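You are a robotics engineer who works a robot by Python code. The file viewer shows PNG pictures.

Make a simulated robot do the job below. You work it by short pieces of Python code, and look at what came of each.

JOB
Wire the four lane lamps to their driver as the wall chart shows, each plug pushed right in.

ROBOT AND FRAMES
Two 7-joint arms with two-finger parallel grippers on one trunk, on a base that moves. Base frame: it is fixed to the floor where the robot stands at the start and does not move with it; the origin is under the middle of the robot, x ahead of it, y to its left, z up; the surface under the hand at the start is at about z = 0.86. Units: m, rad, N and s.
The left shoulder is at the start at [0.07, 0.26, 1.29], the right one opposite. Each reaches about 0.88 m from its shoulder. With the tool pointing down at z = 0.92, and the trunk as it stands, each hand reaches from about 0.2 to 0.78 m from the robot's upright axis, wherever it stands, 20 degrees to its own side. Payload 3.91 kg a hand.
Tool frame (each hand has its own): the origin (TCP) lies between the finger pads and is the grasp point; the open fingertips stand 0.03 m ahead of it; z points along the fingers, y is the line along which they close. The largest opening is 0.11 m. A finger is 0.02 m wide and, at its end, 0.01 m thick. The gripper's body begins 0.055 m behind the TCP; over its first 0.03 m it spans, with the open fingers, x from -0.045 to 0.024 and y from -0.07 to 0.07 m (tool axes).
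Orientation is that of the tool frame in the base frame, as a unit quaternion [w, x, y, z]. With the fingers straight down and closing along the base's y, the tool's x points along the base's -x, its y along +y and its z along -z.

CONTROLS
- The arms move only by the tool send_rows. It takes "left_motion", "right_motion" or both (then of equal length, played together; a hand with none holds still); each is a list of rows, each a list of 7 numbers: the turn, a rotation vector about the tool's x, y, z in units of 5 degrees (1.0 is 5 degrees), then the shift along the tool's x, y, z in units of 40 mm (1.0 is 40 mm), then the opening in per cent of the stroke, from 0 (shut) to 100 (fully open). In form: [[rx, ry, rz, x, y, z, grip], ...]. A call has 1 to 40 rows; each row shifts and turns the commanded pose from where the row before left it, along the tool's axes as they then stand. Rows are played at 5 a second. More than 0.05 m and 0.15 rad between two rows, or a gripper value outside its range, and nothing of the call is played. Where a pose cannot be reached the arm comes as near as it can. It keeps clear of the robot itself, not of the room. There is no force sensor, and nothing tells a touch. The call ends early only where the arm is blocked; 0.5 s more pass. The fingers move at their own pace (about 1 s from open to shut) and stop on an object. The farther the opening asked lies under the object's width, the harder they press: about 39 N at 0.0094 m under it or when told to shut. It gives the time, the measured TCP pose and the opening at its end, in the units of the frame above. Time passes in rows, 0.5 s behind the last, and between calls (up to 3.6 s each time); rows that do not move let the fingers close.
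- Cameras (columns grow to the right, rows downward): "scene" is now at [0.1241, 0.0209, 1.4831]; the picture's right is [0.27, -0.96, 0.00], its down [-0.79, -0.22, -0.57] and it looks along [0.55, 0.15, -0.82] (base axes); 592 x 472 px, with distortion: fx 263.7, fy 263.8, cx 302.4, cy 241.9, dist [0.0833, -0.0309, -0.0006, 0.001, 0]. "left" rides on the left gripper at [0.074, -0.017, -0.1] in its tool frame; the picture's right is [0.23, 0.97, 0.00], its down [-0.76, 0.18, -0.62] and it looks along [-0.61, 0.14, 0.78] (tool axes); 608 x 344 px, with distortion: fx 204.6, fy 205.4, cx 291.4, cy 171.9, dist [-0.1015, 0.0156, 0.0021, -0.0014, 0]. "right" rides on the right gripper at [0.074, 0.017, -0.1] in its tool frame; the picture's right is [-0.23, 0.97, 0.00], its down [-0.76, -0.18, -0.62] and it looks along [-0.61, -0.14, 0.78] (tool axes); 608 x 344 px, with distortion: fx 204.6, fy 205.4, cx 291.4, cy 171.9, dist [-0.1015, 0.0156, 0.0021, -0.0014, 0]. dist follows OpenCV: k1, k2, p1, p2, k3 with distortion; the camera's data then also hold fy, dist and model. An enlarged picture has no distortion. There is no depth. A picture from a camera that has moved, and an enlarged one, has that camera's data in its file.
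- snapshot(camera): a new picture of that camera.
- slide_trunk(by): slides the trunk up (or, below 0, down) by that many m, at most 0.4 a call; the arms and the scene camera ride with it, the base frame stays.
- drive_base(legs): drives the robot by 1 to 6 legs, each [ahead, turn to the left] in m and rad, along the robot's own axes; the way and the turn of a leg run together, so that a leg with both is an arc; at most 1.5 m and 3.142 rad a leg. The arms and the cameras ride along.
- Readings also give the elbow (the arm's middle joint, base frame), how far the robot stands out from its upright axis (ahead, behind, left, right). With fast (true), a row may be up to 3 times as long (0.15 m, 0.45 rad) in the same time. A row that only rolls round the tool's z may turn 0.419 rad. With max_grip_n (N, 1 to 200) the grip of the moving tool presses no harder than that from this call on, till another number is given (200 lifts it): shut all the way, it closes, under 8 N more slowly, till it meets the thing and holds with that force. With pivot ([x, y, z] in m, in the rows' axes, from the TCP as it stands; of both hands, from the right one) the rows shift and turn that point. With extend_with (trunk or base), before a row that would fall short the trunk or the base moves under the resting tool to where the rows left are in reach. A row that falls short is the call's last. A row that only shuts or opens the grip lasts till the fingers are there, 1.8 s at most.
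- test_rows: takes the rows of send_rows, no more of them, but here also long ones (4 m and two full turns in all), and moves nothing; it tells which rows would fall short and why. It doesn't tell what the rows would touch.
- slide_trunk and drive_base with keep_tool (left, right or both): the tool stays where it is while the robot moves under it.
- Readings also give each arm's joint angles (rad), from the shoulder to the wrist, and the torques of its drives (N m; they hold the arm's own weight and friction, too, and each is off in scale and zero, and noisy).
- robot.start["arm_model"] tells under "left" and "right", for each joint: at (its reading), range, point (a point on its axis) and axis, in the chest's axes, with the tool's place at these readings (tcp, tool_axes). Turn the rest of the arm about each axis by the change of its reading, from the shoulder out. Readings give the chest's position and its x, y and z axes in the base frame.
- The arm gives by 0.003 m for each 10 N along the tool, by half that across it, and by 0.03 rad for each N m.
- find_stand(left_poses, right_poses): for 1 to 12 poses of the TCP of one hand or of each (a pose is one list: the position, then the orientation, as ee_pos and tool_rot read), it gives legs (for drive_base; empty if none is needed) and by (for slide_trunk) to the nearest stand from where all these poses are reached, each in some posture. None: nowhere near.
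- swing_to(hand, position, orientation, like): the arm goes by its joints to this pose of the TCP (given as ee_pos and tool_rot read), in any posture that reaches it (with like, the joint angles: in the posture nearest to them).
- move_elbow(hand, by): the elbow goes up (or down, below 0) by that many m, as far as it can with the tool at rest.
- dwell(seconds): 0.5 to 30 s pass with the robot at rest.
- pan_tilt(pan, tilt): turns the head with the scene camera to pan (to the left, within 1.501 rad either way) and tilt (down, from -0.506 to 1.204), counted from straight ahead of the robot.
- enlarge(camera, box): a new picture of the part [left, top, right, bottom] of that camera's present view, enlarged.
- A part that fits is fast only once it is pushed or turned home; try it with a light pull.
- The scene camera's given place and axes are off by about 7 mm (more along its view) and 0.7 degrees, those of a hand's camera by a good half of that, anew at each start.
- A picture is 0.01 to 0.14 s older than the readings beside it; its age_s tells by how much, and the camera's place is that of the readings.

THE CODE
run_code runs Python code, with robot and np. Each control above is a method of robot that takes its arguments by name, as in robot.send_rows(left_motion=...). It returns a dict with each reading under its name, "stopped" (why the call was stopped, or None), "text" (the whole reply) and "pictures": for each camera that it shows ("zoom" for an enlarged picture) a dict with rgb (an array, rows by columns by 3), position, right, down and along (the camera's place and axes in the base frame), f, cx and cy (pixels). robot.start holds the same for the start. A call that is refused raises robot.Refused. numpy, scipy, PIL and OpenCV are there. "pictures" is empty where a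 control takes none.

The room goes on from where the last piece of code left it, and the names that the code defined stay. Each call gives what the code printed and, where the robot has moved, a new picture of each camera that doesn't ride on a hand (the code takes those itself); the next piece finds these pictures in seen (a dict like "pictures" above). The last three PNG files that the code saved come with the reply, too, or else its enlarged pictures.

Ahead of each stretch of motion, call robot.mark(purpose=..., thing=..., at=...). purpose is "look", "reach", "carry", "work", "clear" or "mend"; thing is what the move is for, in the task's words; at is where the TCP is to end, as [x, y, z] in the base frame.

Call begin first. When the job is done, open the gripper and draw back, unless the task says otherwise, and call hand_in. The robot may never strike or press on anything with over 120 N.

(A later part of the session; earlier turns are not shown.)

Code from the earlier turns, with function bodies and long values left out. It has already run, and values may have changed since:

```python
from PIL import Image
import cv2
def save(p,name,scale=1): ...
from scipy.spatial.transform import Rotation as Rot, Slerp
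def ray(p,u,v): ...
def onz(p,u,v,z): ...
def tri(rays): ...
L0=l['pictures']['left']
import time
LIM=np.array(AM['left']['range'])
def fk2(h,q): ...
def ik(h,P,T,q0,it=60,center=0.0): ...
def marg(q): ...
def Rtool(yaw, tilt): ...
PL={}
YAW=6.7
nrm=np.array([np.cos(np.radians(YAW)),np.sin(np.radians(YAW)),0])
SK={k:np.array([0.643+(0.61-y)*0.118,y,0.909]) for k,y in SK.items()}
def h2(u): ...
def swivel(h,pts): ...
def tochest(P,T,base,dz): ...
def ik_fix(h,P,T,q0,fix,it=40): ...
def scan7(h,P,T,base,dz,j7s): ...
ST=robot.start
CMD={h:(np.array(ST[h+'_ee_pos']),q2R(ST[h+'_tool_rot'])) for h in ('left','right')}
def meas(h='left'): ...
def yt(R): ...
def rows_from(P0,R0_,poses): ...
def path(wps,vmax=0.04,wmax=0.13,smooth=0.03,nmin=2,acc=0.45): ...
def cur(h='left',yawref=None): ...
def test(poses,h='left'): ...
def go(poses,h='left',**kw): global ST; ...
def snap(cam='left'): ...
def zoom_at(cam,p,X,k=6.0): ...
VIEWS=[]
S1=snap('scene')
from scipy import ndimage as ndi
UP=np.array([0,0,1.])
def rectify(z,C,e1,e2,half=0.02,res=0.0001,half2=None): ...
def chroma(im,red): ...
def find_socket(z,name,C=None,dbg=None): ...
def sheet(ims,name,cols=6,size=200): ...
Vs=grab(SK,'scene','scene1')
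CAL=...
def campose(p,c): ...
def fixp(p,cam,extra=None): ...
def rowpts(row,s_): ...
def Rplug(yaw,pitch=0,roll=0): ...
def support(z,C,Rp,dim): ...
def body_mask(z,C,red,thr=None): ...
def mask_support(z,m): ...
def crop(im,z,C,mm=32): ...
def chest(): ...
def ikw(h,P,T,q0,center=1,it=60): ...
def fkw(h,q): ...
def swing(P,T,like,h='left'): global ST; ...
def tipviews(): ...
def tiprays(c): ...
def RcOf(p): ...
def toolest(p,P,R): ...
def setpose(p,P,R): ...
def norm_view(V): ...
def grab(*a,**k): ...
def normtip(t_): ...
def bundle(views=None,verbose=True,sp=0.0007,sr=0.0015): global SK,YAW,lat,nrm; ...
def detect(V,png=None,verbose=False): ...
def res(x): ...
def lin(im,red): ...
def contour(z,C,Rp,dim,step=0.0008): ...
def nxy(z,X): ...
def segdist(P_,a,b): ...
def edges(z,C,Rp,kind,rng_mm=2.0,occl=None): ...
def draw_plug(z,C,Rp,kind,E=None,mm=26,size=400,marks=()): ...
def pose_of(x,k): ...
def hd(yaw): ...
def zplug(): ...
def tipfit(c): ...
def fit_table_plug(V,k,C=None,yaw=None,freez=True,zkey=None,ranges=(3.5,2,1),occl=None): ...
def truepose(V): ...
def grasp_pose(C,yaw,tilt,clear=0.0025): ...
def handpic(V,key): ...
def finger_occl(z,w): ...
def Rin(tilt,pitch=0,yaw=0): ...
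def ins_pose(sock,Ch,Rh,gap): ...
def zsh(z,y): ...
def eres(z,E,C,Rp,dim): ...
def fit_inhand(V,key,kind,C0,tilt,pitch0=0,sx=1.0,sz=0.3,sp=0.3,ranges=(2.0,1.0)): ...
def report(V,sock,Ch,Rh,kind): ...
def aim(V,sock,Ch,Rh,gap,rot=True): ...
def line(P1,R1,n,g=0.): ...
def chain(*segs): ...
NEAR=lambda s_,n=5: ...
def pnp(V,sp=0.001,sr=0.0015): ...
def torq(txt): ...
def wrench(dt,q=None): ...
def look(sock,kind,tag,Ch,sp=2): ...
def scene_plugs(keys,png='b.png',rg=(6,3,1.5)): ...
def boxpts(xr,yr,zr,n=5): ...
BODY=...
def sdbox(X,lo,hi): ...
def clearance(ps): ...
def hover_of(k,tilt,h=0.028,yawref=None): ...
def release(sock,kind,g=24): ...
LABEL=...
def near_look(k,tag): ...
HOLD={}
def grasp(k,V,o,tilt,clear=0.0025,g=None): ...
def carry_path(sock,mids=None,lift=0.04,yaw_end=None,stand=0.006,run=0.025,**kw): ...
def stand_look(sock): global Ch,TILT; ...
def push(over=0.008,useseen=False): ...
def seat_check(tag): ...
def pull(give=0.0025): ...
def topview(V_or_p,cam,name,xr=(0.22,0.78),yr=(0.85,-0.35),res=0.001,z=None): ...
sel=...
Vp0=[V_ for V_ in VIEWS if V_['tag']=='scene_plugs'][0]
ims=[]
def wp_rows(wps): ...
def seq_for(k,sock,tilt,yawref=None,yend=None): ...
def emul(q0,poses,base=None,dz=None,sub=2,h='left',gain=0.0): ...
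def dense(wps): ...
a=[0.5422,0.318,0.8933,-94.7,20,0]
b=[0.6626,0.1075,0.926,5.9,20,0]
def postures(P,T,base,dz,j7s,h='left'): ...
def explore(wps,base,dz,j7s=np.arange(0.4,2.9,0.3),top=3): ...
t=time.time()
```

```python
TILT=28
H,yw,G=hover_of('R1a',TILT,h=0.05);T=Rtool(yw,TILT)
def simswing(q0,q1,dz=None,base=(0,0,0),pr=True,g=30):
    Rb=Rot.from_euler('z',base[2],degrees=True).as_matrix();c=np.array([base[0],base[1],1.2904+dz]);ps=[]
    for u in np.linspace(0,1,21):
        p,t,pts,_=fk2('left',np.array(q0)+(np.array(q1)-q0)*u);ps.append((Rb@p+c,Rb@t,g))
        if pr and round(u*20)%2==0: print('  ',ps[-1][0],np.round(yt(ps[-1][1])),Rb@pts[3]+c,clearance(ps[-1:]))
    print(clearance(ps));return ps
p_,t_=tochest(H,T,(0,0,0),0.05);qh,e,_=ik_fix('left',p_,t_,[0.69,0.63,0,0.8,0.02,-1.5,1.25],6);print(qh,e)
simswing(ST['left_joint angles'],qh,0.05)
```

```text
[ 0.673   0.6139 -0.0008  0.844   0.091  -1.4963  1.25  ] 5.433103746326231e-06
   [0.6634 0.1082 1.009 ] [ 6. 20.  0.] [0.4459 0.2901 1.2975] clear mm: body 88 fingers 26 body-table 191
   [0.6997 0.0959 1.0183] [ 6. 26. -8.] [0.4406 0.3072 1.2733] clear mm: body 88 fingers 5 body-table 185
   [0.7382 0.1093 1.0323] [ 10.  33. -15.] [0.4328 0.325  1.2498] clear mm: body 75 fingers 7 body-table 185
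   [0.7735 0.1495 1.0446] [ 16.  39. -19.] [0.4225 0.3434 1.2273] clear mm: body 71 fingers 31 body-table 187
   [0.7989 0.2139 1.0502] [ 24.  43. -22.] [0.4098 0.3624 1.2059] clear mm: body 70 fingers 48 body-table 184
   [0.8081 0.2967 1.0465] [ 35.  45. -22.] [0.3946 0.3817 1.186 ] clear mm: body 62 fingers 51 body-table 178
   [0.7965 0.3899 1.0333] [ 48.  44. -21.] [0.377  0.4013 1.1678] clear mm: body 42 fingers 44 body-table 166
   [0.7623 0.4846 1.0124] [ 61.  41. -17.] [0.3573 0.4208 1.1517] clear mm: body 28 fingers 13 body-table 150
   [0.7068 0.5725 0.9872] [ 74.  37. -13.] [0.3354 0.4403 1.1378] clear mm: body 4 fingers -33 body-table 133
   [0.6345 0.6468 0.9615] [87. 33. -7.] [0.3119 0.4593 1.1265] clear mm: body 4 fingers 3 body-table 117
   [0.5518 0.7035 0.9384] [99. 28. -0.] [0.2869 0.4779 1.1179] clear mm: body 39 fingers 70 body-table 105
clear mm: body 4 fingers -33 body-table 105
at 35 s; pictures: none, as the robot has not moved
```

```python
q0=np.array(ST['left_joint angles']);w0=cur();w0[2]+=0.05
for mid in ([0.55,0.30,1.02,6,20,30],[0.50,0.42,1.02,0,20,30],[0.52,0.52,1.02,15,22,30]):
    o,w,m,sm=emul(q0,dense([w0,mid]),(0,0,0),0.05);print(mid,o[-1].round(2),w,m.min().round(2));ps=simswing(o[-1,:7],qh,0.05,pr=False);print('   max x',max(p[0][0] for p in ps))
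for end in ([0.48,0.52,1.0,60,28],[0.50,0.60,0.99,80,28],[0.46,0.40,1.02,40,28]):
    for q in postures(np.array(end[:3]),Rtool(*end[3:]),(0,0,0),0.05,[0.8,1.3,1.8]):
        o,w,m,sm=emul(q,dense([end+[30],[*H,yw,TILT,30]]),(0,0,0),0.05);print(end,q.round(2),'->',o[-1].round(2),round(w,4),m.min().round(2),end=' ');simswing(q0,q,0.05,pr=False)
```

```text
[0.55, 0.3, 1.02, 6, 20, 30] [ 1.45  0.77 -1.62  1.88 -1.33 -0.45  2.74  1.3 ] 7.198101398607471e-05 0.12
clear mm: body 25 fingers 44 body-table 105
   max x 0.77580311595033
[0.5, 0.42, 1.02, 0, 20, 30] [ 1.42  1.14 -1.62  1.97 -1.17 -0.38  2.33  1.31] 7.180872775067171e-05 0.16
clear mm: body 30 fingers 62 body-table 105
   max x 0.7486112752008003
[0.52, 0.52, 1.02, 15, 22, 30] [ 1.42  1.23 -1.62  1.75 -1.1  -0.35  2.28  1.32] 6.236859113502314e-05 0.16
clear mm: body 31 fingers 66 body-table 105
   max x 0.7366944935502079
[0.48, 0.52, 1.0, 60, 28] [ 0.2   0.4   0.22  1.94 -0.01 -1.89  0.8 ] -> [ 0.67  0.61 -0.    0.84  0.13 -1.5   1.22  1.12] 0.0001 0.13 clear mm: body 86 fingers 23 body-table 165
[0.5, 0.6, 0.99, 80, 28] [ 0.33  0.62 -0.02  1.62  0.48 -1.85  0.8 ] -> [ 0.7   0.57 -0.01  0.79  0.43 -1.47  0.94  1.12] 0.0001 0.17 clear mm: body 58 fingers -5 body-table 147
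[0.5, 0.6, 0.99, 80, 28] [ 0.35  0.46  0.34  1.62 -0.39 -1.85  1.3 ] -> [ 0.68  0.65  0.    0.83 -0.21 -1.49  1.53  1.13] 0.0002 0.17 clear mm: body 72 fingers 4 body-table 157
[0.5, 0.6, 0.99, 80, 28] [ 0.52  0.34  0.67  1.5  -1.25 -1.96  1.8 ] -> [ 0.78  0.72 -0.13  0.69 -0.7  -1.38  2.01  1.16] 0.0001 0.07 clear mm: body 88 fingers 26 body-table 157
at 35 s; pictures: none, as the robot has not moved
```

```python
end=[0.48,0.52,1.0,60,28];qm=postures(np.array(end[:3]),Rtool(*end[3:]),(0,0,0),0.05,[0.8])[0];_=simswing(q0,qm,0.05)
```

```text
[0.6634 0.1082 1.009 ] [ 6. 20.  0.] [0.4459 0.2901 1.2975] clear mm: body 88 fingers 26 body-table 191
   [0.6643 0.0532 1.0051] [-2. 26. -8.] [0.438  0.2993 1.2564] clear mm: body 87 fingers 23 body-table 173
   [0.6717 0.0223 1.0185] [ -6.  34. -14.] [0.4253 0.3096 1.2166] clear mm: body 87 fingers 29 body-table 171
   [0.6853 0.0215 1.0396] [ -6.  43. -18.] [0.4078 0.3209 1.1786] clear mm: body 94 fingers 35 body-table 174
   [0.7005 0.0525 1.0586] [ -1.  49. -20.] [0.3856 0.3331 1.1427] clear mm: body 101 fingers 31 body-table 181
   [0.7096 0.1118 1.0682] [  7.  51. -21.] [0.3589 0.346  1.1098] clear mm: body 101 fingers 49 body-table 185
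   [0.7045 0.1918 1.0655] [ 18.  50. -19.] [0.3278 0.3594 1.0803] clear mm: body 107 fingers 54 body-table 183
   [0.679  0.2823 1.0519] [ 30.  47. -16.] [0.2927 0.3733 1.0548] clear mm: body 117 fingers 41 body-table 177
   [0.631  0.3728 1.0324] [ 41.  41. -11.] [0.2542 0.3874 1.034 ] clear mm: body 112 fingers 41 body-table 169
   [0.5626 0.4541 1.0131] [52. 35. -6.] [0.2128 0.4014 1.0185] clear mm: body 121 fingers 75 body-table 165
   [0.48 0.52 1.  ] [60. 28. -0.] [0.1693 0.4152 1.0086] clear mm: body 155 fingers 145 body-table 167
clear mm: body 86 fingers 23 body-table 165
at 35 s; pictures: none, as the robot has not moved
```

```python
def plen(ps): P_=np.array([p[0] for p in ps]);return np.linalg.norm(np.diff(P_,axis=0),axis=1).sum()
def swingps(q0,q1,dz,base=(0,0,0),g=30):
    Rb=Rot.from_euler('z',base[2],degrees=True).as_matrix();c=np.array([base[0],base[1],1.2904+dz]);ps=[]
    for u in np.linspace(0,1,15):
        p,t,pts,_=fk2('left',np.array(q0)+(np.array(q1)-q0)*u);ps.append((Rb@p+c,Rb@t,g))
    return ps
res=[]
for mid in ([0.56,0.25,1.02,6,28,30],[0.52,0.33,1.02,6,28,30],[0.50,0.42,1.02,10,28,30],[0.55,0.55,1.02,30,28,30],[0.56,0.62,1.02,50,28,30],[0.56,0.66,1.01,65,28,30]):
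    p1=dense([w0,mid]);o,w,m,sm=emul(q0,p1,(0,0,0),0.05)
    if w>1e-3: print(mid,'no',m.round(2));continue
    for end in ([0.48,0.52,1.0,60,28],[0.50,0.60,0.99,80,28],[*H,yw,28]):
        for q in postures(np.array(end[:3]),Rtool(*end[3:]),(0,0,0),0.05,[0.8,1.3,1.7]):
            p2=swingps(o[-1,:7],q,0.05);res.append((plen(p1)+plen(p2)+np.linalg.norm(H-end[:3]),mid,o[-1].round(2),np.round(end,2),q.round(2),clearance(p2)))
res.sort(key=lambda r_:r_[0])
for r_ in res[:8]: print(r_)
```

```text
(np.float64(0.8948792290081151), [0.56, 0.66, 1.01, 65, 28, 30], array([ 1.42,  1.05, -1.65,  1.16, -1.18, -0.45,  2.78,  1.31]), array([ 0.55,  0.7 ,  0.94, 98.88, 28.  ]), array([ 0.7 ,  0.67, -0.02,  0.8 , -0.4 , -1.47,  1.7 ]), 'clear mm: body 26 fingers 38 body-table 105')
(np.float64(0.9030095118658802), [0.56, 0.25, 1.02, 6, 28, 30], array([ 1.44,  0.65, -1.66,  1.93, -1.34, -0.63,  2.9 ,  1.3 ]), array([ 0.55,  0.7 ,  0.94, 98.88, 28.  ]), array([ 0.7 ,  0.67, -0.02,  0.8 , -0.4 , -1.47,  1.7 ]), 'clear mm: body 27 fingers 17 body-table 105')
(np.float64(0.9168788310494821), [0.56, 0.62, 1.02, 50, 28, 30], array([ 1.43,  1.12, -1.64,  1.39, -1.14, -0.46,  2.65,  1.31]), array([ 0.55,  0.7 ,  0.94, 98.88, 28.  ]), array([ 0.7 ,  0.67, -0.02,  0.8 , -0.4 , -1.47,  1.7 ]), 'clear mm: body 29 fingers 38 body-table 105')
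(np.float64(0.9395643767771933), [0.55, 0.55, 1.02, 30, 28, 30], array([ 1.41,  1.18, -1.64,  1.65, -1.07, -0.48,  2.48,  1.31]), array([ 0.55,  0.7 ,  0.94, 98.88, 28.  ]), array([ 0.7 ,  0.67, -0.02,  0.8 , -0.4 , -1.47,  1.7 ]), 'clear mm: body 31 fingers 56 body-table 105')
(np.float64(0.9597971989840282), [0.52, 0.33, 1.02, 6, 28, 30], array([ 1.41,  0.91, -1.65,  2.08, -1.26, -0.64,  2.76,  1.3 ]), array([ 0.55,  0.7 ,  0.94, 98.88, 28.  ]), array([ 0.7 ,  0.67, -0.02,  0.8 , -0.4 , -1.47,  1.7 ]), 'clear mm: body 30 fingers 48 body-table 105')
(np.float64(0.975570203402994), [0.56, 0.25, 1.02, 6, 28, 30], array([ 1.44,  0.65, -1.66,  1.93, -1.34, -0.63,  2.9 ,  1.3 ]), array([ 0.55,  0.7 ,  0.94, 98.88, 28.  ]), array([ 0.67,  0.62,  0.  ,  0.85,  0.04, -1.5 ,  1.3 ]), 'clear mm: body 25 fingers 30 body-table 105')
(np.float64(0.9789101376138144), [0.56, 0.66, 1.01, 65, 28, 30], array([ 1.42,  1.05, -1.65,  1.16, -1.18, -0.45,  2.78,  1.31]), array([ 0.55,  0.7 ,  0.94, 98.88, 28.  ]), array([ 0.67,  0.62,  0.  ,  0.85,  0.04, -1.5 ,  1.3 ]), 'clear mm: body 24 fingers 33 body-table 105')
(np.float64(0.9886133691762904), [0.5, 0.42, 1.02, 10, 28, 30], array([ 1.39,  1.15, -1.63,  2.06, -1.13, -0.59,  2.54,  1.31]), array([ 0.55,  0.7 ,  0.94, 98.88, 28.  ]), array([ 0.7 ,  0.67, -0.02,  0.8 , -0.4 , -1.47,  1.7 ]), 'clear mm: body 33 fingers 62 body-table 105')
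at 35 s; pictures: none, as the robot has not moved
```

```python
w0=cur()
for tl in (28,35):
    H_,yw_,G_=hover_of('R1a',tl)
    wps=[[0.60,0.20,1.0,0,tl,30],[0.56,0.50,1.0,10,tl,30],[0.555,0.66,0.97,60,tl,30]]+seq_for('R1a','L1p',tl)+seq_for('R1b','B',tl)
    print(tl,test(wp_rows(wps)))
    for dz in (0,0.05):
        q=q0
        for a,b in zip([w0]+wps[:-1],wps):
            o,w,m,sm=emul(q,dense([a,b]),(0,0,0),dz);q=o[-1,:7];print('  ',dz,np.round(b[:4],2),o[-1].round(2),round(w,4),m.min().round(2))
```

```text
28 left hand would fall short: row 10, 13 (row 10: joint 5, 7 at its end (1 is at the shoulder); short by 0.007 m and 0.087 rad; another posture of the arm reaches the last pose; with extend_with the robot looks for a place from which the rows are in reach)
   0 [0.6 0.2 1.  0. ] [ 1.5   0.53 -1.63  1.78 -1.32 -0.54  2.76  1.26] 0.0001 0.15
   0 [ 0.56  0.5   1.   10.  ] [ 1.46  1.19 -1.6   1.74 -1.06 -0.38  2.21  1.27] 0.0001 0.15
   0 [ 0.56  0.66  0.97 60.  ] [ 1.42  1.1  -1.62  1.23 -1.17 -0.45  2.7   1.26] 0.0002 0.29
   0 [ 0.55  0.71  0.94 98.88] [ 1.36  0.74 -1.63  0.33 -1.24 -0.34  2.9   1.23] 0.0001 0.05
   0 [ 0.55  0.73  0.89 98.88] [ 1.21  0.68 -0.97  0.06 -0.93 -0.75  2.34  1.2 ] 0.0002 0.03
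   0 [ 0.55  0.73  0.94 98.88] [ 1.33  0.71 -1.36  0.14 -1.17 -0.51  2.64  1.22] 0.0001 0.03
   0 [0.57 0.61 0.94 5.83] [ 1.26  1.21 -1.56  1.34 -0.8  -0.14  1.75  1.24] 0.0001 0.19
   0 [0.63 0.61 0.93 5.83] [ 1.29  1.03 -1.58  1.01 -0.8  -0.03  1.65  1.23] 0.0002 0.67
   0 [0.61 0.61 0.96 5.83] [ 1.35  1.12 -1.56  1.18 -0.87 -0.09  1.7   1.25] 0.0001 0.59
   0 [ 0.51  0.7   0.94 99.36] [ 1.1   0.95 -0.94  0.78 -1.47 -0.84  3.    1.2 ] 0.003 0.0
   0 [ 0.5   0.71  0.89 99.36] [ 1.02  0.92 -0.95  0.69 -1.29 -0.81  2.87  1.18] 0.0002 0.0
   0 [ 0.5   0.71  0.94 99.36] [ 1.09  0.96 -0.92  0.76 -1.44 -0.85  2.95  1.2 ] 0.0001 0.02
   0 [0.61 0.27 0.94 5.83] [ 1.2   0.65 -1.35  1.67 -1.3  -0.71  2.52  1.18] 0.018 0.0
   0 [0.67 0.27 0.93 5.83] [ 1.22  0.58 -1.35  1.39 -1.15 -0.64  2.27  1.18] 0.0001 0.18
   0 [0.64 0.27 0.96 5.83] [ 1.26  0.61 -1.32  1.53 -1.3  -0.65  2.42  1.2 ] 0.0001 0.17
   0.05 [0.6 0.2 1.  0. ] [ 1.42  0.53 -1.69  1.72 -1.19 -0.6   2.68  1.29] 0.0001 0.27
   0.05 [ 0.56  0.5   1.   10.  ] [ 1.39  1.17 -1.69  1.7  -0.89 -0.4   2.16  1.31] 0.0001 0.28
   0.05 [ 0.56  0.66  0.97 60.  ] [ 1.33  1.07 -1.67  1.17 -1.03 -0.43  2.69  1.29] 0.0002 0.32
   0.05 [ 0.55  0.71  0.94 98.88] [ 1.22  0.66 -1.11  0.06 -1.   -0.65  2.47  1.25] 0.0002 0.03
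   0.05 [ 0.55  0.73  0.89 98.88] [ 1.04  0.66 -0.55  0.11 -0.55 -0.94  1.94  1.21] 0.0002 0.03
   0.05 [ 0.55  0.73  0.94 98.88] [ 1.19  0.7  -0.91  0.1  -0.91 -0.79  2.31  1.24] 0.0002 0.05
   0.05 [0.57 0.61 0.94 5.83] [ 1.02  1.16 -1.34  1.24 -0.75 -0.17  1.65  1.25] 0.0002 0.1
   0.05 [0.63 0.61 0.93 5.83] [ 1.1   0.96 -1.37  0.87 -0.77 -0.06  1.51  1.24] 0.0001 0.7
   0.05 [0.61 0.61 0.96 5.83] [ 1.12  1.07 -1.34  1.09 -0.83 -0.13  1.59  1.26] 0.0001 0.63
   0.05 [ 0.51  0.7   0.94 99.36] [ 1.08  0.92 -1.14  0.73 -1.3  -0.7   3.    1.23] 0.0001 0.0
   0.05 [ 0.5   0.71  0.89 99.36] [ 1.03  0.85 -1.18  0.55 -1.12 -0.63  2.85  1.21] 0.0002 0.01
   0.05 [ 0.5   0.71  0.94 99.36] [ 1.09  0.92 -1.15  0.69 -1.27 -0.68  2.94  1.24] 0.0001 0.06
   0.05 [0.61 0.27 0.94 5.83] [ 0.99  0.62 -1.15  1.57 -1.22 -0.84  2.29  1.17] 0.0001 0.0
   0.05 [0.67 0.27 0.93 5.83] [ 1.04  0.54 -1.18  1.29 -1.05 -0.75  2.04  1.18] 0.0001 0.27
   0.05 [0.64 0.27 0.96 5.83] [ 1.06  0.58 -1.13  1.45 -1.23 -0.78  2.21  1.19] 0.0002 0.24
35 left hand would fall short: row 10, 13, 14, 15 (row 10: joint 5, 7 at its end (1 is at the shoulder); short by 0.016 m and 0.209 rad; another posture of the arm reaches the last pose; with extend_with the robot looks for a place from which the rows are in reach)
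   0 [0.6 0.2 1.  0. ] [ 1.49  0.55 -1.66  1.86 -1.27 -0.69  2.8   1.26] 0.0001 0.19
   0 [ 0.56  0.5   1.   10.  ] [ 1.43  1.24 -1.64  1.83 -0.9  -0.48  2.18  1.27] 0.0001 0.2
   0 [ 0.56  0.66  0.97 60.  ] [ 1.4   1.13 -1.64  1.34 -1.12 -0.6   2.76  1.26] 0.0001 0.24
   0 [ 0.55  0.71  0.94 98.88] [ 1.3   0.78 -1.47  0.49 -1.26 -0.62  2.97  1.22] 0.0001 0.0
   0 [ 0.55  0.72  0.89 98.88] [ 1.23  0.64 -1.4   0.12 -1.04 -0.55  2.68  1.19] 0.0002 0.06
   0 [ 0.55  0.72  0.94 98.88] [ 1.33  0.76 -1.56  0.41 -1.22 -0.52  2.92  1.22] 0.0001 0.08
   0 [0.57 0.61 0.94 5.83] [ 1.31  1.27 -1.72  1.45 -0.56 -0.18  1.78  1.25] 0.0001 0.04
   0 [0.63 0.61 0.93 5.83] [ 1.31  1.1  -1.73  1.16 -0.57 -0.07  1.74  1.24] 0.0001 0.84
   0 [0.61 0.61 0.96 5.83] [ 1.38  1.2  -1.71  1.32 -0.65 -0.12  1.77  1.25] 0.0001 0.82
   0 [ 0.51  0.69  0.94 99.36] [ 1.01  0.9  -0.79  0.8  -1.47 -1.07  3.    1.17] 0.0077 0.0
   0 [ 0.5   0.71  0.89 99.36] [ 0.93  0.9  -0.8   0.77 -1.28 -1.04  2.88  1.16] 0.0031 0.0
   0 [ 0.5   0.71  0.94 99.36] [ 1.02  0.93 -0.81  0.81 -1.47 -1.04  3.    1.18] 0.0002 0.0
   0 [0.6  0.27 0.94 5.83] [ 1.13  0.68 -1.31  1.76 -1.22 -0.87  2.48  1.16] 0.0249 0.0
   0 [0.66 0.27 0.93 5.83] [ 1.15  0.62 -1.32  1.5  -1.03 -0.78  2.22  1.16] 0.0001 0.27
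   0 [0.64 0.27 0.96 5.83] [ 1.19  0.65 -1.29  1.63 -1.22 -0.8   2.39  1.18] 0.0002 0.25
   0.05 [0.6 0.2 1.  0. ] [ 1.41  0.55 -1.73  1.8  -1.11 -0.76  2.69  1.28] 0.0001 0.3
   0.05 [ 0.56  0.5   1.   10.  ] [ 1.37  1.21 -1.75  1.77 -0.71 -0.51  2.11  1.3 ] 0.0001 0.32
   0.05 [ 0.56  0.66  0.97 60.  ] [ 1.32  1.09 -1.7   1.27 -0.97 -0.58  2.74  1.29] 0.0001 0.26
   0.05 [ 0.55  0.71  0.94 98.88] [ 1.23  0.64 -1.58  0.21 -1.1  -0.45  2.87  1.23] 0.0001 0.0
   0.05 [ 0.55  0.72  0.89 98.88] [ 1.07  0.63 -0.85  0.1  -0.65 -0.86  2.2   1.2 ] 0.0001 0.05
   0.05 [ 0.55  0.72  0.94 98.88] [ 1.2   0.66 -1.29  0.15 -1.   -0.64  2.62  1.23] 0.0002 0.06
   0.05 [0.57 0.61 0.94 5.83] [ 1.16  1.22 -1.7   1.36 -0.44 -0.16  1.75  1.27] 0.0001 0.16
   0.05 [0.63 0.61 0.93 5.83] [ 1.18  1.04 -1.7   1.06 -0.47 -0.04  1.72  1.25] 0.0002 0.87
   0.05 [0.61 0.61 0.96 5.83] [ 1.24  1.15 -1.68  1.24 -0.54 -0.11  1.74  1.28] 0.0001 0.87
   0.05 [ 0.51  0.69  0.94 99.36] [ 0.98  0.89 -0.95  0.78 -1.32 -0.96  3.    1.21] 0.0001 0.0
   0.05 [ 0.5   0.71  0.89 99.36] [ 0.94  0.85 -1.    0.64 -1.1  -0.88  2.83  1.19] 0.0 0.03
   0.05 [ 0.5   0.71  0.94 99.36] [ 0.99  0.9  -0.96  0.75 -1.27 -0.93  2.94  1.22] 0.0001 0.07
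   0.05 [0.6  0.27 0.94 5.83] [ 0.88  0.65 -1.09  1.67 -1.06 -0.98  2.16  1.15] 0.0002 0.0
   0.05 [0.66 0.27 0.93 5.83] [ 0.94  0.59 -1.13  1.42 -0.88 -0.87  1.94  1.16] 0.0001 0.43
   0.05 [0.64 0.27 0.96 5.83] [ 0.95  0.62 -1.06  1.56 -1.09 -0.92  2.11  1.17] 0.0002 0.37
at 35 s; pictures: scene
```

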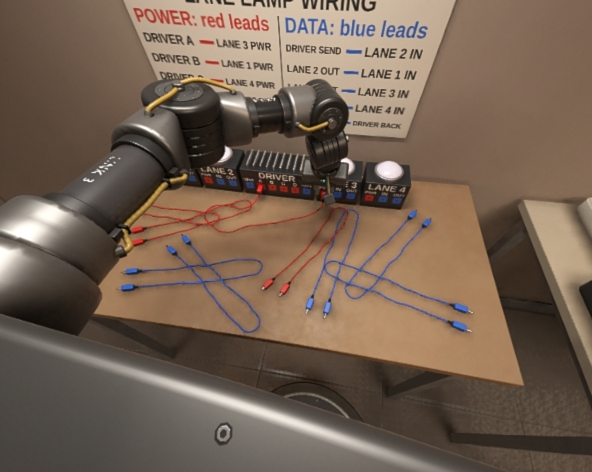

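```python
def trunk(by):
    global ST
    z0=ST['chest position'][2];r_=robot.slide_trunk(by=by);ST=r_
    for h in CMD: CMD[h]=(CMD[h][0]+UP*by,CMD[h][1])
    print('trunk',r_['stopped'],r_['chest position'],r_['trunk travel left (down, up)'],'err',((meas()[0]-CMD['left'][0])*1e3).round(1));return r_
H,yw,G=hover_of('R1a',TILT,h=0.04);T=Rtool(yw,TILT)
w0=cur();w0[2]+=0.05;wps=[w0,[0.58,0.25,1.01,0,26,30],[0.54,0.50,1.01,10,28,30],[0.53,0.66,1.01,58,28,30]]
o,w,m,sm=emul(q0,path(wps,smooth=0.1),(0,0,0),0.05);print(o[-1],w,m.min())
p_,t_=tochest(H,T,(0,0,0),0.05);qh,e,_=ik_fix('left',p_,t_,[0.69,0.63,0,0.8,-0.1,-1.5,1.45],6);print(qh,e)
pp=simswing(o[-1,:7],qh,0.05)
assert w<1e-3
robot.mark(purpose='reach',thing='red lead, plug for LANE 1 PWR',at=[float(v) for v in G])
trunk(0.05);wps[0]=cur();ps=path(wps,smooth=0.1);tx=test(ps);print(len(ps),tx)
if tx.startswith('every'): go(ps)
```

```text
[ 1.3894  1.1783 -1.6254  1.3519 -1.1395 -0.4692  2.7067  1.3077] 0.00019194671121628898 0.1900586234310817
[ 0.6852  0.6412 -0.0076  0.7933 -0.1271 -1.4547  1.45  ] 1.243030249668562e-06
   [0.5298 0.6599 1.01  ] [58. 28. -0.] [0.2399 0.5977 1.3077] clear mm: body 115 fingers 92 body-table 177
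   [0.5894 0.6504 1.0337] [54. 35. -5.] [0.2557 0.588  1.2962] clear mm: body 97 fingers 53 body-table 184
   [0.6365 0.6442 1.0579] [53. 42. -9.] [0.2693 0.5777 1.2826] clear mm: body 100 fingers 55 body-table 193
   [0.6704 0.6437 1.0791] [ 53.  47. -12.] [0.2807 0.567  1.2672] clear mm: body 107 fingers 72 body-table 202
   [0.6908 0.6498 1.0933] [ 55.  51. -14.] [0.2896 0.556  1.2502] clear mm: body 98 fingers 93 body-table 208
   [0.6977 0.662  1.0973] [ 60.  53. -16.] [0.296  0.5448 1.2316] clear mm: body 89 fingers 106 body-table 209
   [0.6915 0.6782 1.0884] [ 67.  52. -16.] [0.2997 0.5333 1.2118] clear mm: body 78 fingers 109 body-table 202
   [0.6729 0.6951 1.0658] [ 75.  48. -15.] [0.3005 0.5218 1.1911] clear mm: body 62 fingers 101 body-table 187
   [0.6424 0.7084 1.03  ] [ 83.  43. -12.] [0.2986 0.5101 1.1695] clear mm: body 39 fingers 86 body-table 163
   [0.6013 0.7139 0.9833] [91. 36. -7.] [0.2937 0.4982 1.1475] clear mm: body 24 fingers 68 body-table 132
   [0.5511 0.7082 0.9296] [99. 28. -0.] [0.2858 0.4861 1.1252] clear mm: body 41 fingers 71 body-table 96
clear mm: body 24 fingers 53 body-table 96
trunk None [0.0011, -0.0013, 1.3387] [-0.85, 0.09] err [-1.5  0.8  0.2]
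19 every row is in reach
t 40.9 stopped None P [0.5291 0.6597 1.0113] err mm (world) [-0.9 -0.3  1.3] rot err deg [ 0.18  0.2  -0.09] open 0.0327 q [ 1.39  1.18 -1.62  1.36 -1.14 -0.47  2.71] chest z 1.3397
at 41 s; pictures: scene
```

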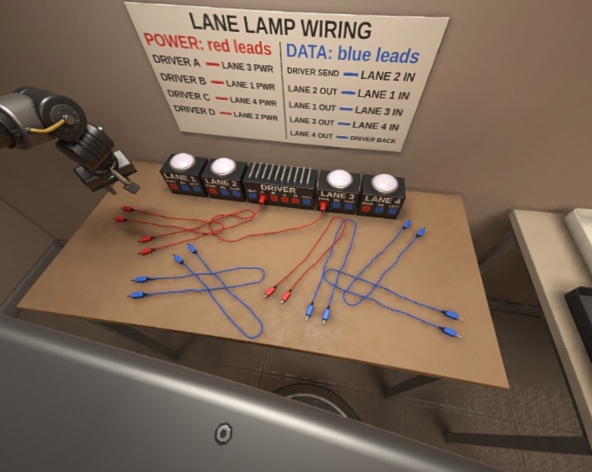

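```python
V=grab(SK,'scene','scene2');detect(V);pnp(V,0.002,0.002);dS=V['d']
def scene_plugs(keys,png='b.png',rg=(6,3,1.5),d=None):
    Vp=grab({k:PL[k][0] for k in keys},'scene','sp');Vp['d']=np.zeros(6) if d is None else d;ims=[]
    for k in keys:
        o=fit_table_plug(Vp,k,freez=False,ranges=rg);print(k,o[0],round(o[1],1),'rms',round(o[2],2),o[4],'moved',((o[0]-PL[k][0])*1e3).round(1));ims.append(o[3]);PL[k]=(o[0],o[1])
    sheet(ims,png,min(4,len(ims)),300)
scene_plugs(['R1a','R1b','R2a','R2b'],d=dS)
def selfmotion(P,T,q,dz,base=(0,0,0),to=1.0):
    p,t=tochest(P,T,base,dz);q=np.array(q)
    for j in np.arange(q[6],to,-0.2):
        q[6]=j;q,e,pts=ik_fix('left',p,t,q,6);print('   ',q.round(2),round(e,4),round(marg(q),2),round(pts[3][2]+1.29+dz,3))
selfmotion(*CMD['left'],ST['left_joint angles'],0.05)
```

```text
pnp ['L1p', 'L1i', 'L1o', 'L2p', 'L2i', 'L2o', 'send', 'B', 'C', 'D', 'back', 'L3i', 'L3o', 'L4p', 'L4i', 'L4o'] d [-0.16  0.19 -0.03 -0.18  0.09  0.17] rms 0.15
R1a [0.546  0.7321 0.8681] 92.6 rms 0.08 98 moved [ 0.2 -9.8 -0. ]
R1b [0.5017 0.7265 0.8681] 97.6 rms 0.07 99 moved [ 0.1 -0.7 -0. ]
R2a [0.4533 0.6055 0.8681] 127.1 rms 0.06 104 moved [ 0.1 -0.   0. ]
R2b [0.4152 0.5788 0.8681] 127.5 rms 0.07 104 moved [ 0.1 -0.1  0. ]
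    [ 1.4   1.18 -1.64  1.35 -1.14 -0.46  2.71] 0.0001 0.29 1.308
    [ 0.91  1.12 -0.81  1.29 -1.34 -0.72  2.51] 0.0 0.13 1.243
    [ 0.67  0.95 -0.2   1.23 -1.51 -1.02  2.31] 0.0001 -0.04 1.183
    [ 0.61  0.78  0.21  1.19 -1.57 -1.31  2.11] 0.0121 -0.1 1.14
    [ 0.61  0.65  0.45  1.2  -1.57 -1.51  1.91] 0.0078 -0.1 1.117
    [ 0.6   0.58  0.57  1.24 -1.48 -1.6   1.71] 0.0 -0.01 1.101
    [ 0.57  0.54  0.62  1.3  -1.3  -1.64  1.51] 0.0001 0.17 1.088
    [ 0.53  0.51  0.63  1.36 -1.09 -1.65  1.31] 0.0 0.36 1.076
    [ 0.5   0.49  0.61  1.41 -0.86 -1.65  1.11] 0.0 0.36 1.066
at 41 s; pictures: b.png
```

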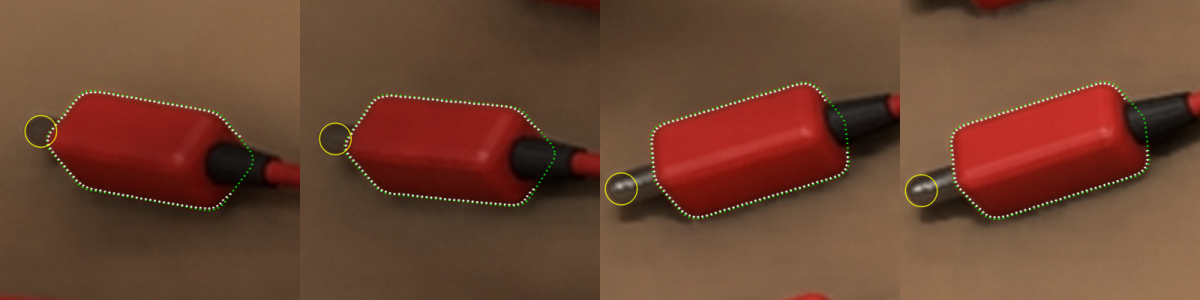

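```python
Xw,e=tri([ray(fixp(S1,'scene'),*h2((813,274))),ray(fixp(L0,'left'),*h2((146,467)))]);dw=(Xw-SK['L1p'])@nrm;print('chart corner',Xw,e,'wall behind faces',dw)
H,yw,G=hover_of('R1a',TILT,h=0.035);T=Rtool(yw,TILT)
p_,t_=tochest(H,T,(0,0,0),0.05);qh,e,_=ik_fix('left',p_,t_,[0.69,0.63,0,0.8,-0.3,-1.5,1.55],6);print(qh,e)
pp=simswing(ST['left_joint angles'],qh,0.05,pr=False)
wc=dw-max(((P_+BODY@R_.T-SK['L1p'])@nrm).max() for P_,R_,g in pp);print('wall clearance',wc)
o,w,m,sm=emul(qh,dense([[*H,yw,TILT,30]]+seq_for('R1a','L1p',TILT)[1:]+seq_for('R1b','B',TILT)),(0,0,0),0.05);print(w,m.round(2),sm,o[:,7].min())
if wc>0.03:
    swing(H,T,qh);V,Vn,o=near_look('R1a','nearR1a');Image.fromarray(o[3]).save('a.png');save(V['full'],'l.png',2)
```

```text
chart corner [ 0.8814 -0.0873  1.0016] [0.00015594809675347854, 0.00015594809675380464] wall behind faces 0.15773997957856326
[ 0.6191  0.6586  0.0354  0.8862 -0.3364 -1.4405  1.55  ] 2.0139224284038774e-05
clear mm: body 30 fingers 50 body-table 92
wall clearance 0.08433129129724355
0.00019980551736507635 [1.51 0.48 2.23 0.69 0.26 0.36 1.31] 0.05621310296610168 1.007093942131541
t 44.3 None [0.5465 0.701  0.9246] [-0.9  0.7 -0.6] [ 0.06  0.24 -0.04] [ 0.61  0.65  0.04  0.89 -0.32 -1.44  1.53] [0.0008, -0.0009, 1.3387]
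R1a free z [0.5461 0.7342 0.867 ] dz mm -1.18 92.21 rms 0.066 85 moved [ 0.1  2.2 -1.2]
true-cmd [-0.26  0.42 -0.68]
at 44 s; pictures: scene, a.png, l.png
```

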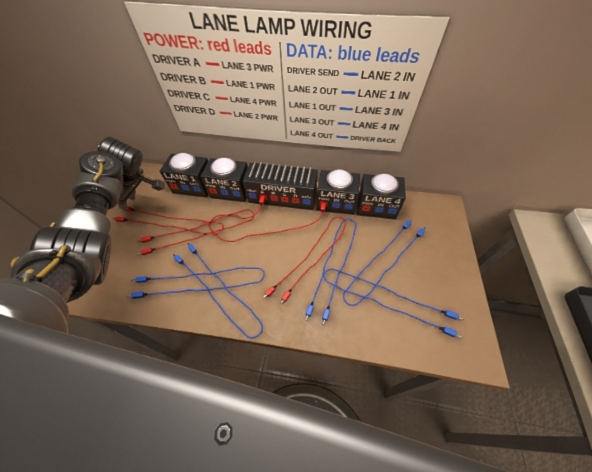

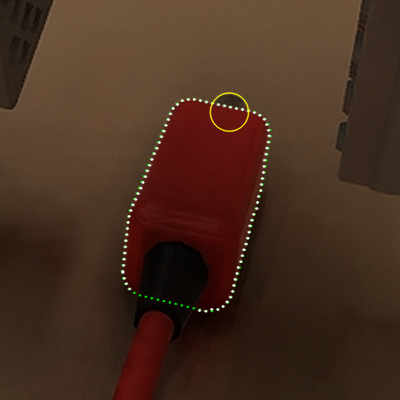

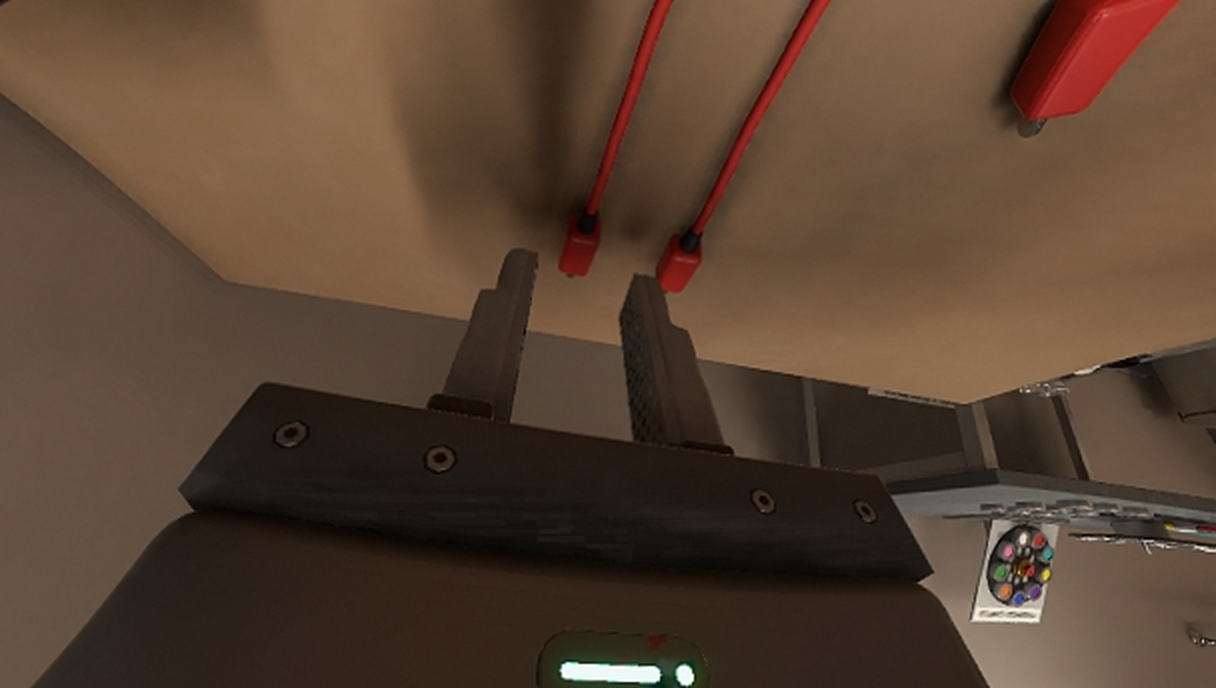

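```python
def fuse(k,V,o,w=0.6):
    oc=campose(V['full'],CAL['left']+V['d'])[0];d=(o[0]-oc);r1=np.linalg.norm(d);d=d/r1
    Cp=PL[k][0];rp=(Cp-oc)@d if np.linalg.norm(Cp-o[0])<0.004 else (zplug()-oc[2])/d[2]
    print('range seen-prior mm',round((r1-rp)*1e3,2));return (oc+d*(w*rp+(1-w)*r1),)+tuple(o[1:])
def go_checked(ps,**kw):
    tx=test(ps);print(len(ps),clearance(ps),tx)
    assert tx.startswith('every');return go(ps,**kw)
def predict(ps):
    o,w,m,sm=emul(ST['left_joint angles'],ps);print('emul err %.4f marg %.2f j%d smin %.3f elbow z %.2f'%(w,m.min(),m.argmin()+1,sm,o[:,7].min()),'end',o[-1,:7].round(2));return o
im=grasp('R1a',V,fuse('R1a',V,o),TILT);Image.fromarray(im).save('a.png')
ps=carry_path('L1p',mids=[[0.555,0.66,0.945,0.55]]);print(len(ps),clearance(ps),test(ps));predict(ps)
```

```text
range seen-prior mm 2.39
t 46.4 stopped None P [0.5483 0.7166 0.8948] err mm (world) [ 1.2 -0.7  0.1] rot err deg [ 0.    0.16 -0.15] open 0.0127 q [ 0.67  0.66 -0.04  0.7  -0.26 -1.29  1.5 ] chest z 1.3387
C0 [-1.27  0.52 30.82]
in hand shift fwd/left/up mm, pitch, yaw [-0.24 -0.06 -0.32 -0.02  0.  ] med 0.048 n 47 C [-0.91 -0.06 30.98]
15 clear mm: body 37 fingers 22 body-table 75 every row is in reach
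emul err 0.0001 marg 0.24 j5 smin 0.067 elbow z 1.08 end [ 0.58  0.65  0.28  0.93 -1.06 -0.94  0.65]
at 46 s; pictures: scene, a.png
```

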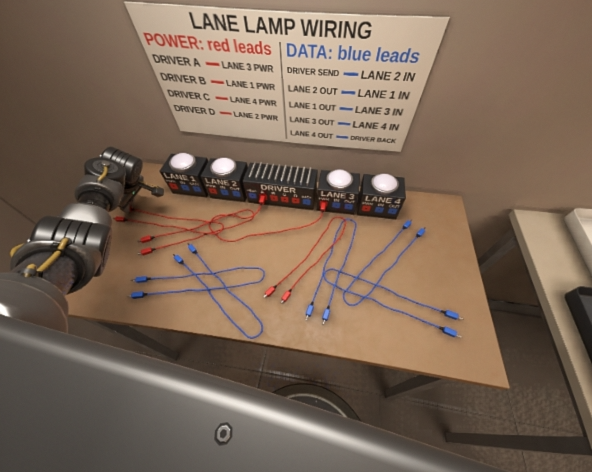

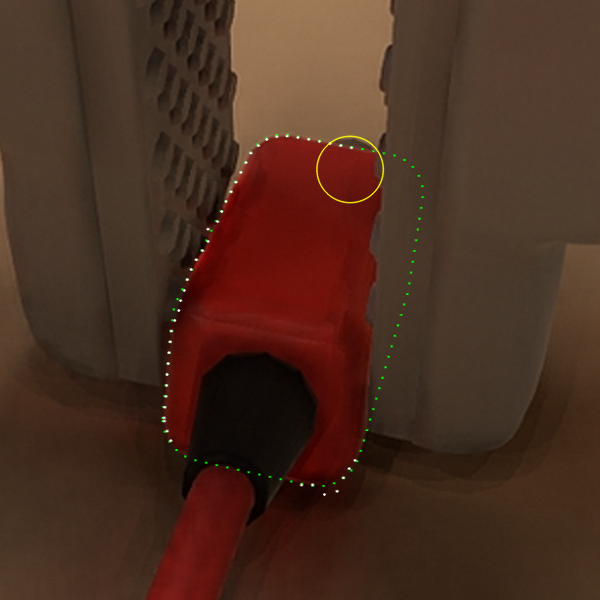

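```python
def carry(ps,sock,what):
    robot.mark(purpose='carry',thing=what+' lead, plug for '+LABEL[sock],at=[float(v) for v in ps[-1][0]])
    while len(ps)>40: go(ps[:36]);ps=ps[36:]
    go(ps);V,im2=stand_look(sock);sheet([HOLD['im'],im2],'a.png',2,600);save(V['full'],'l.png',2)
carry(ps,'L1p','red')
```

```text
t 49.9 stopped None P [0.6051 0.6085 0.9273] err mm (world) [-1.4 -1.1  0.4] rot err deg [-0.15 -0.06  0.19] open 0.0127 q [ 0.58  0.64  0.3   0.94 -1.05 -0.96  0.64] chest z 1.3387
pnp ['L1i', 'L1o', 'L2p', 'L2i', 'L2o'] d [-0.09 -0.11  0.24 -0.02  0.25  0.03] rms 0.16
in hand shift fwd/left/up mm, pitch, yaw [ 0.22 -0.05 -0.01  0.59  0.  ] med 0.082 n 40 C [-1.1  -0.11 31.09]
tip (in,left,up) mm [-5.8  -1.19 -0.26] front [-15.79  -1.18  -0.38] yaw,pitch,roll [-0.06  0.68  0.26] true-cmd [-0.5  -0.58  0.74]
at 50 s; pictures: scene, a.png, l.png
```

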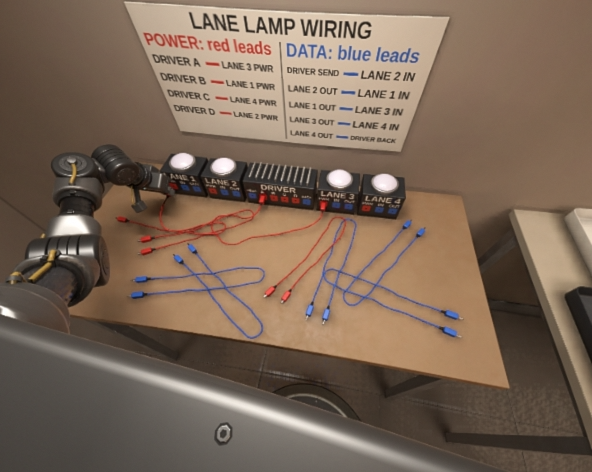

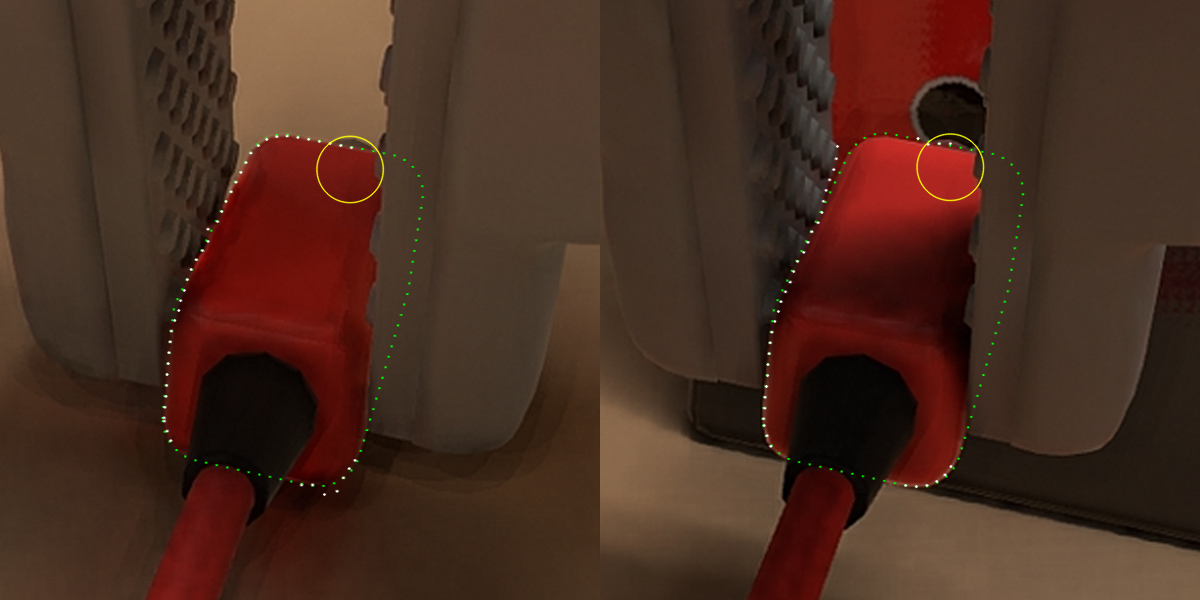

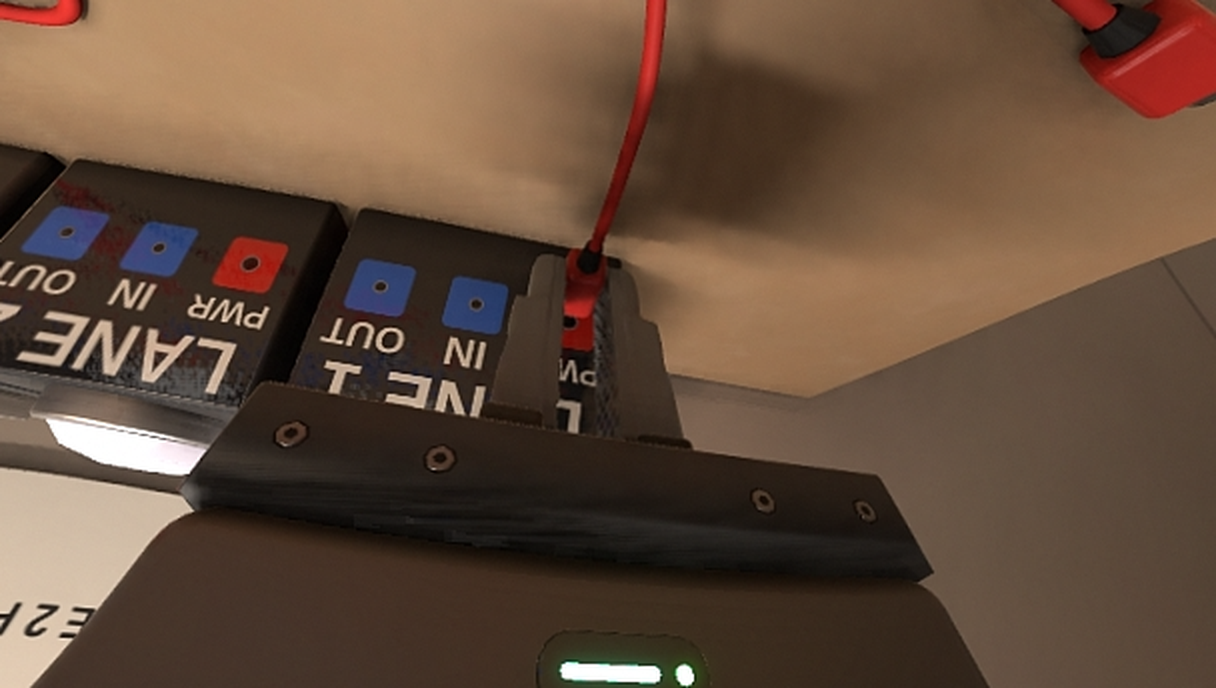

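```python
def insert(over=0.0085):
    if np.linalg.norm(HOLD['Ch2']-HOLD['Ch'])<0.0005: HOLD['Ch2']=HOLD['Ch']
    d,F=push(over);dc=d+HOLD['f'][2]/np.tan(np.radians(50-HOLD['tilt']));print('depth (ray-corrected)',round(dc,2),'give',round(HOLD['give']*1e3,1))
    ok=dc>-0.25 and abs(HOLD['f'][2])<0.8 and F>12
    if ok:
        d2,F2=pull(0.003);print('after pull',round(d2-d,2),'mm')
    sheet([HOLD['im2'],HOLD['im3']],'a.png',2,600);return ok
print(insert())
```

```text
t 52.2 stopped None P [0.6225 0.612  0.9284] err mm (world) [-8.3 -1.3  1. ] rot err deg [0.17 0.71 0.25] open 0.0127 q [ 0.67  0.64  0.24  0.79 -0.98 -0.93  0.54] chest z 1.3401
force [18.2  3.7 -2.1]
pnp ['L1i', 'L1o', 'L2p', 'L2i', 'L2o'] d [ 0.18 -0.07  0.57  0.    0.26 -0.24] rms 0.13
in hand shift fwd/left/up mm, pitch, yaw [ 0.21 -0.02 -0.03  0.49  0.01] med 0.083 n 37 C [-1.08 -0.09 31.11]
tip (in,left,up) mm [10.7  -0.01  0.03] front [0.7  0.03 0.08] yaw,pitch,roll [-0.23 -0.3  -0.35] true-cmd [-8.13 -0.24  1.13]
depth (ray-corrected) 0.9 give -8.1
t 53.2 stopped None P [0.6229 0.6119 0.9277] err mm (world) [ 3.1 -0.3  0.3] rot err deg [ 0.05 -0.37  0.03] open 0.0127 q [ 0.64  0.64  0.26  0.85 -0.99 -0.93  0.57] chest z 1.3392
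force [-3.7  0.4 -1. ]
pnp ['L1i', 'L1o', 'L2p', 'L2i', 'L2o'] d [ 0.04 -0.06 -0.03  0.02  0.14 -0.17] rms 0.12
in hand shift fwd/left/up mm, pitch, yaw [ 0.19 -0.02 -0.03  0.48  0.01] med 0.08 n 37 C [-1.06 -0.09 31.1 ]
tip (in,left,up) mm [10.82 -0.05 -0.  ] front [ 0.82 -0.07 -0.14] yaw,pitch,roll [ 0.06  0.76 -0.34] true-cmd [ 2.62 -0.49  0.36]
after pull 0.11 mm
True
at 53 s; pictures: scene, a.png
```

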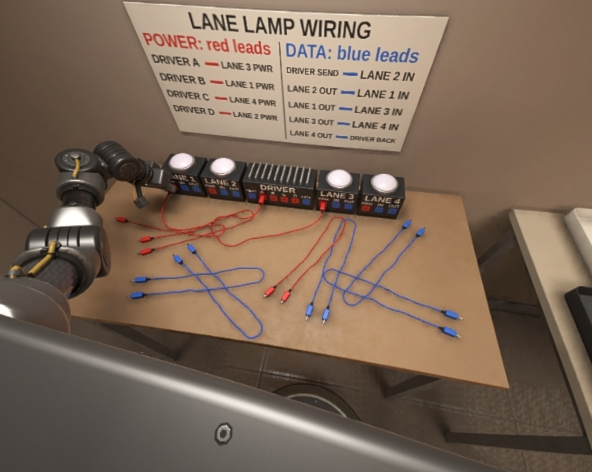

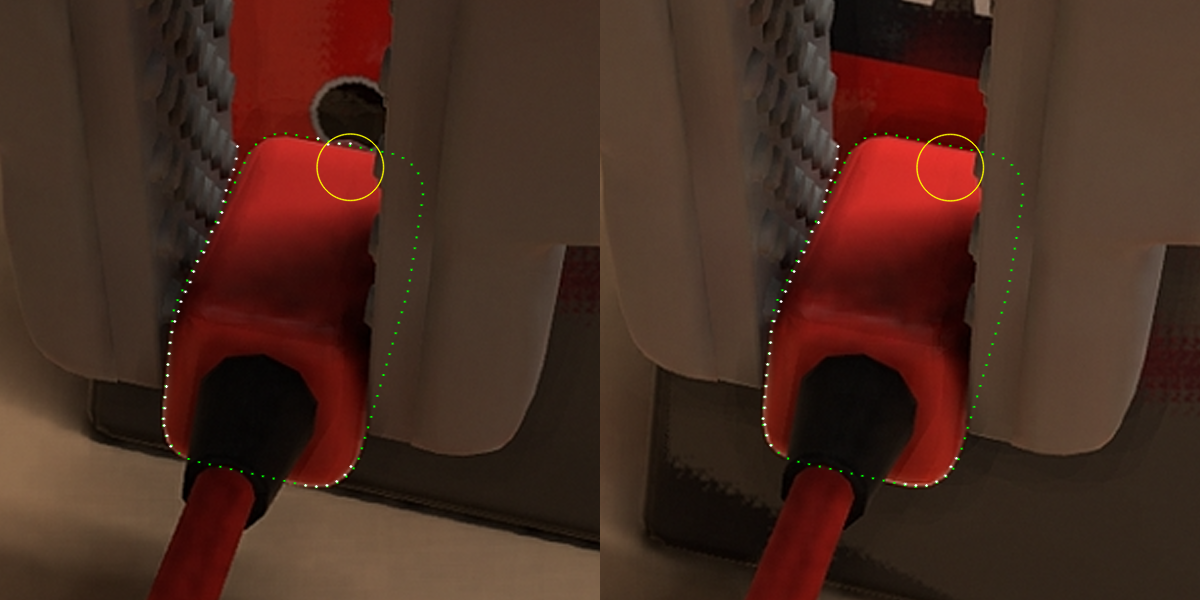

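```python
imr=release('L1p','R');scene_plugs(['R1b'],d=dS)
def reach_path(k,tilt,mids=(),yawref=None,g=30,h=0.028,**kw):
    w0=cur(yawref=kw.pop('ref0',None));H,yw,G=hover_of(k,tilt,h,yawref=w0[3] if yawref is None else yawref);dy=yw-w0[3]
    wps=[w0]+[[*m[:3],w0[3]+m[3]*dy,tilt,g] for m in mids]+[[*(H+UP*0.02-hd(yw)*0.008),yw-0.05*dy,tilt,g],[*H,yw,tilt,g]]
    return path(wps,smooth=kw.pop('smooth',0.03),**kw),G
def reach(ps,G,k,sock,imr=None):
    robot.mark(purpose='reach',thing=('red' if k[0]=='R' else 'blue')+' lead, plug for '+LABEL[sock],at=[float(v) for v in G])
    while len(ps)>40: go(ps[:36]);ps=ps[36:]
    go(ps);V,Vn,o=near_look(k,'near'+k);sheet(([imr] if imr is not None else [])+[cv2.resize(o[3],(600,600))],'a.png',2,600);save(V['full'],'l.png',2);return V,Vn,o
ps,G=reach_path('R1b',TILT,mids=[[0.55,0.66,0.965,0.55]]);tx=test(ps);print(len(ps),clearance(ps),tx);predict(ps)
assert tx.startswith('every')
V,Vn,o=reach(ps,G,'R1b','B',imr)
```

```text
t 54.7 stopped None P [0.6087 0.6107 0.9609] err mm (world) [ 0.9 -0.3 -1.5] rot err deg [-0.1  -0.03 -0.11] open 0.0267 q [ 0.63  0.65  0.34  0.97 -1.18 -1.03  0.72] chest z 1.3392
pnp ['L1i', 'L1o', 'L2p', 'L2i', 'L2o'] d [ 0.66  0.01 -0.71  0.1  -0.63  0.85] rms 0.21
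R1b [0.5022 0.7191 0.8681] 89.6 rms 0.09 97 moved [ 0.5 -7.4 -0. ]
13 clear mm: body 60 fingers 23 body-table 86 every row is in reach
emul err 0.0001 marg 0.30 j5 smin 0.085 elbow z 1.07 end [ 0.42  0.64  0.23  1.15 -0.51 -1.52  1.61]
t 57.7 stopped None P [0.5014 0.692  0.9197] err mm (world) [-0.6  1.4  0.7] rot err deg [-0.07  0.01  0.11] open 0.0329 q [ 0.41  0.64  0.24  1.16 -0.48 -1.52  1.58] chest z 1.3392
R1b free z [0.5026 0.7213 0.8683] dz mm 0.11 89.6 rms 0.071 84 moved [0.4 2.2 0.1]
true-cmd [-0.58  1.6   1.15]
at 58 s; pictures: scene, b.png, a.png, l.png
```

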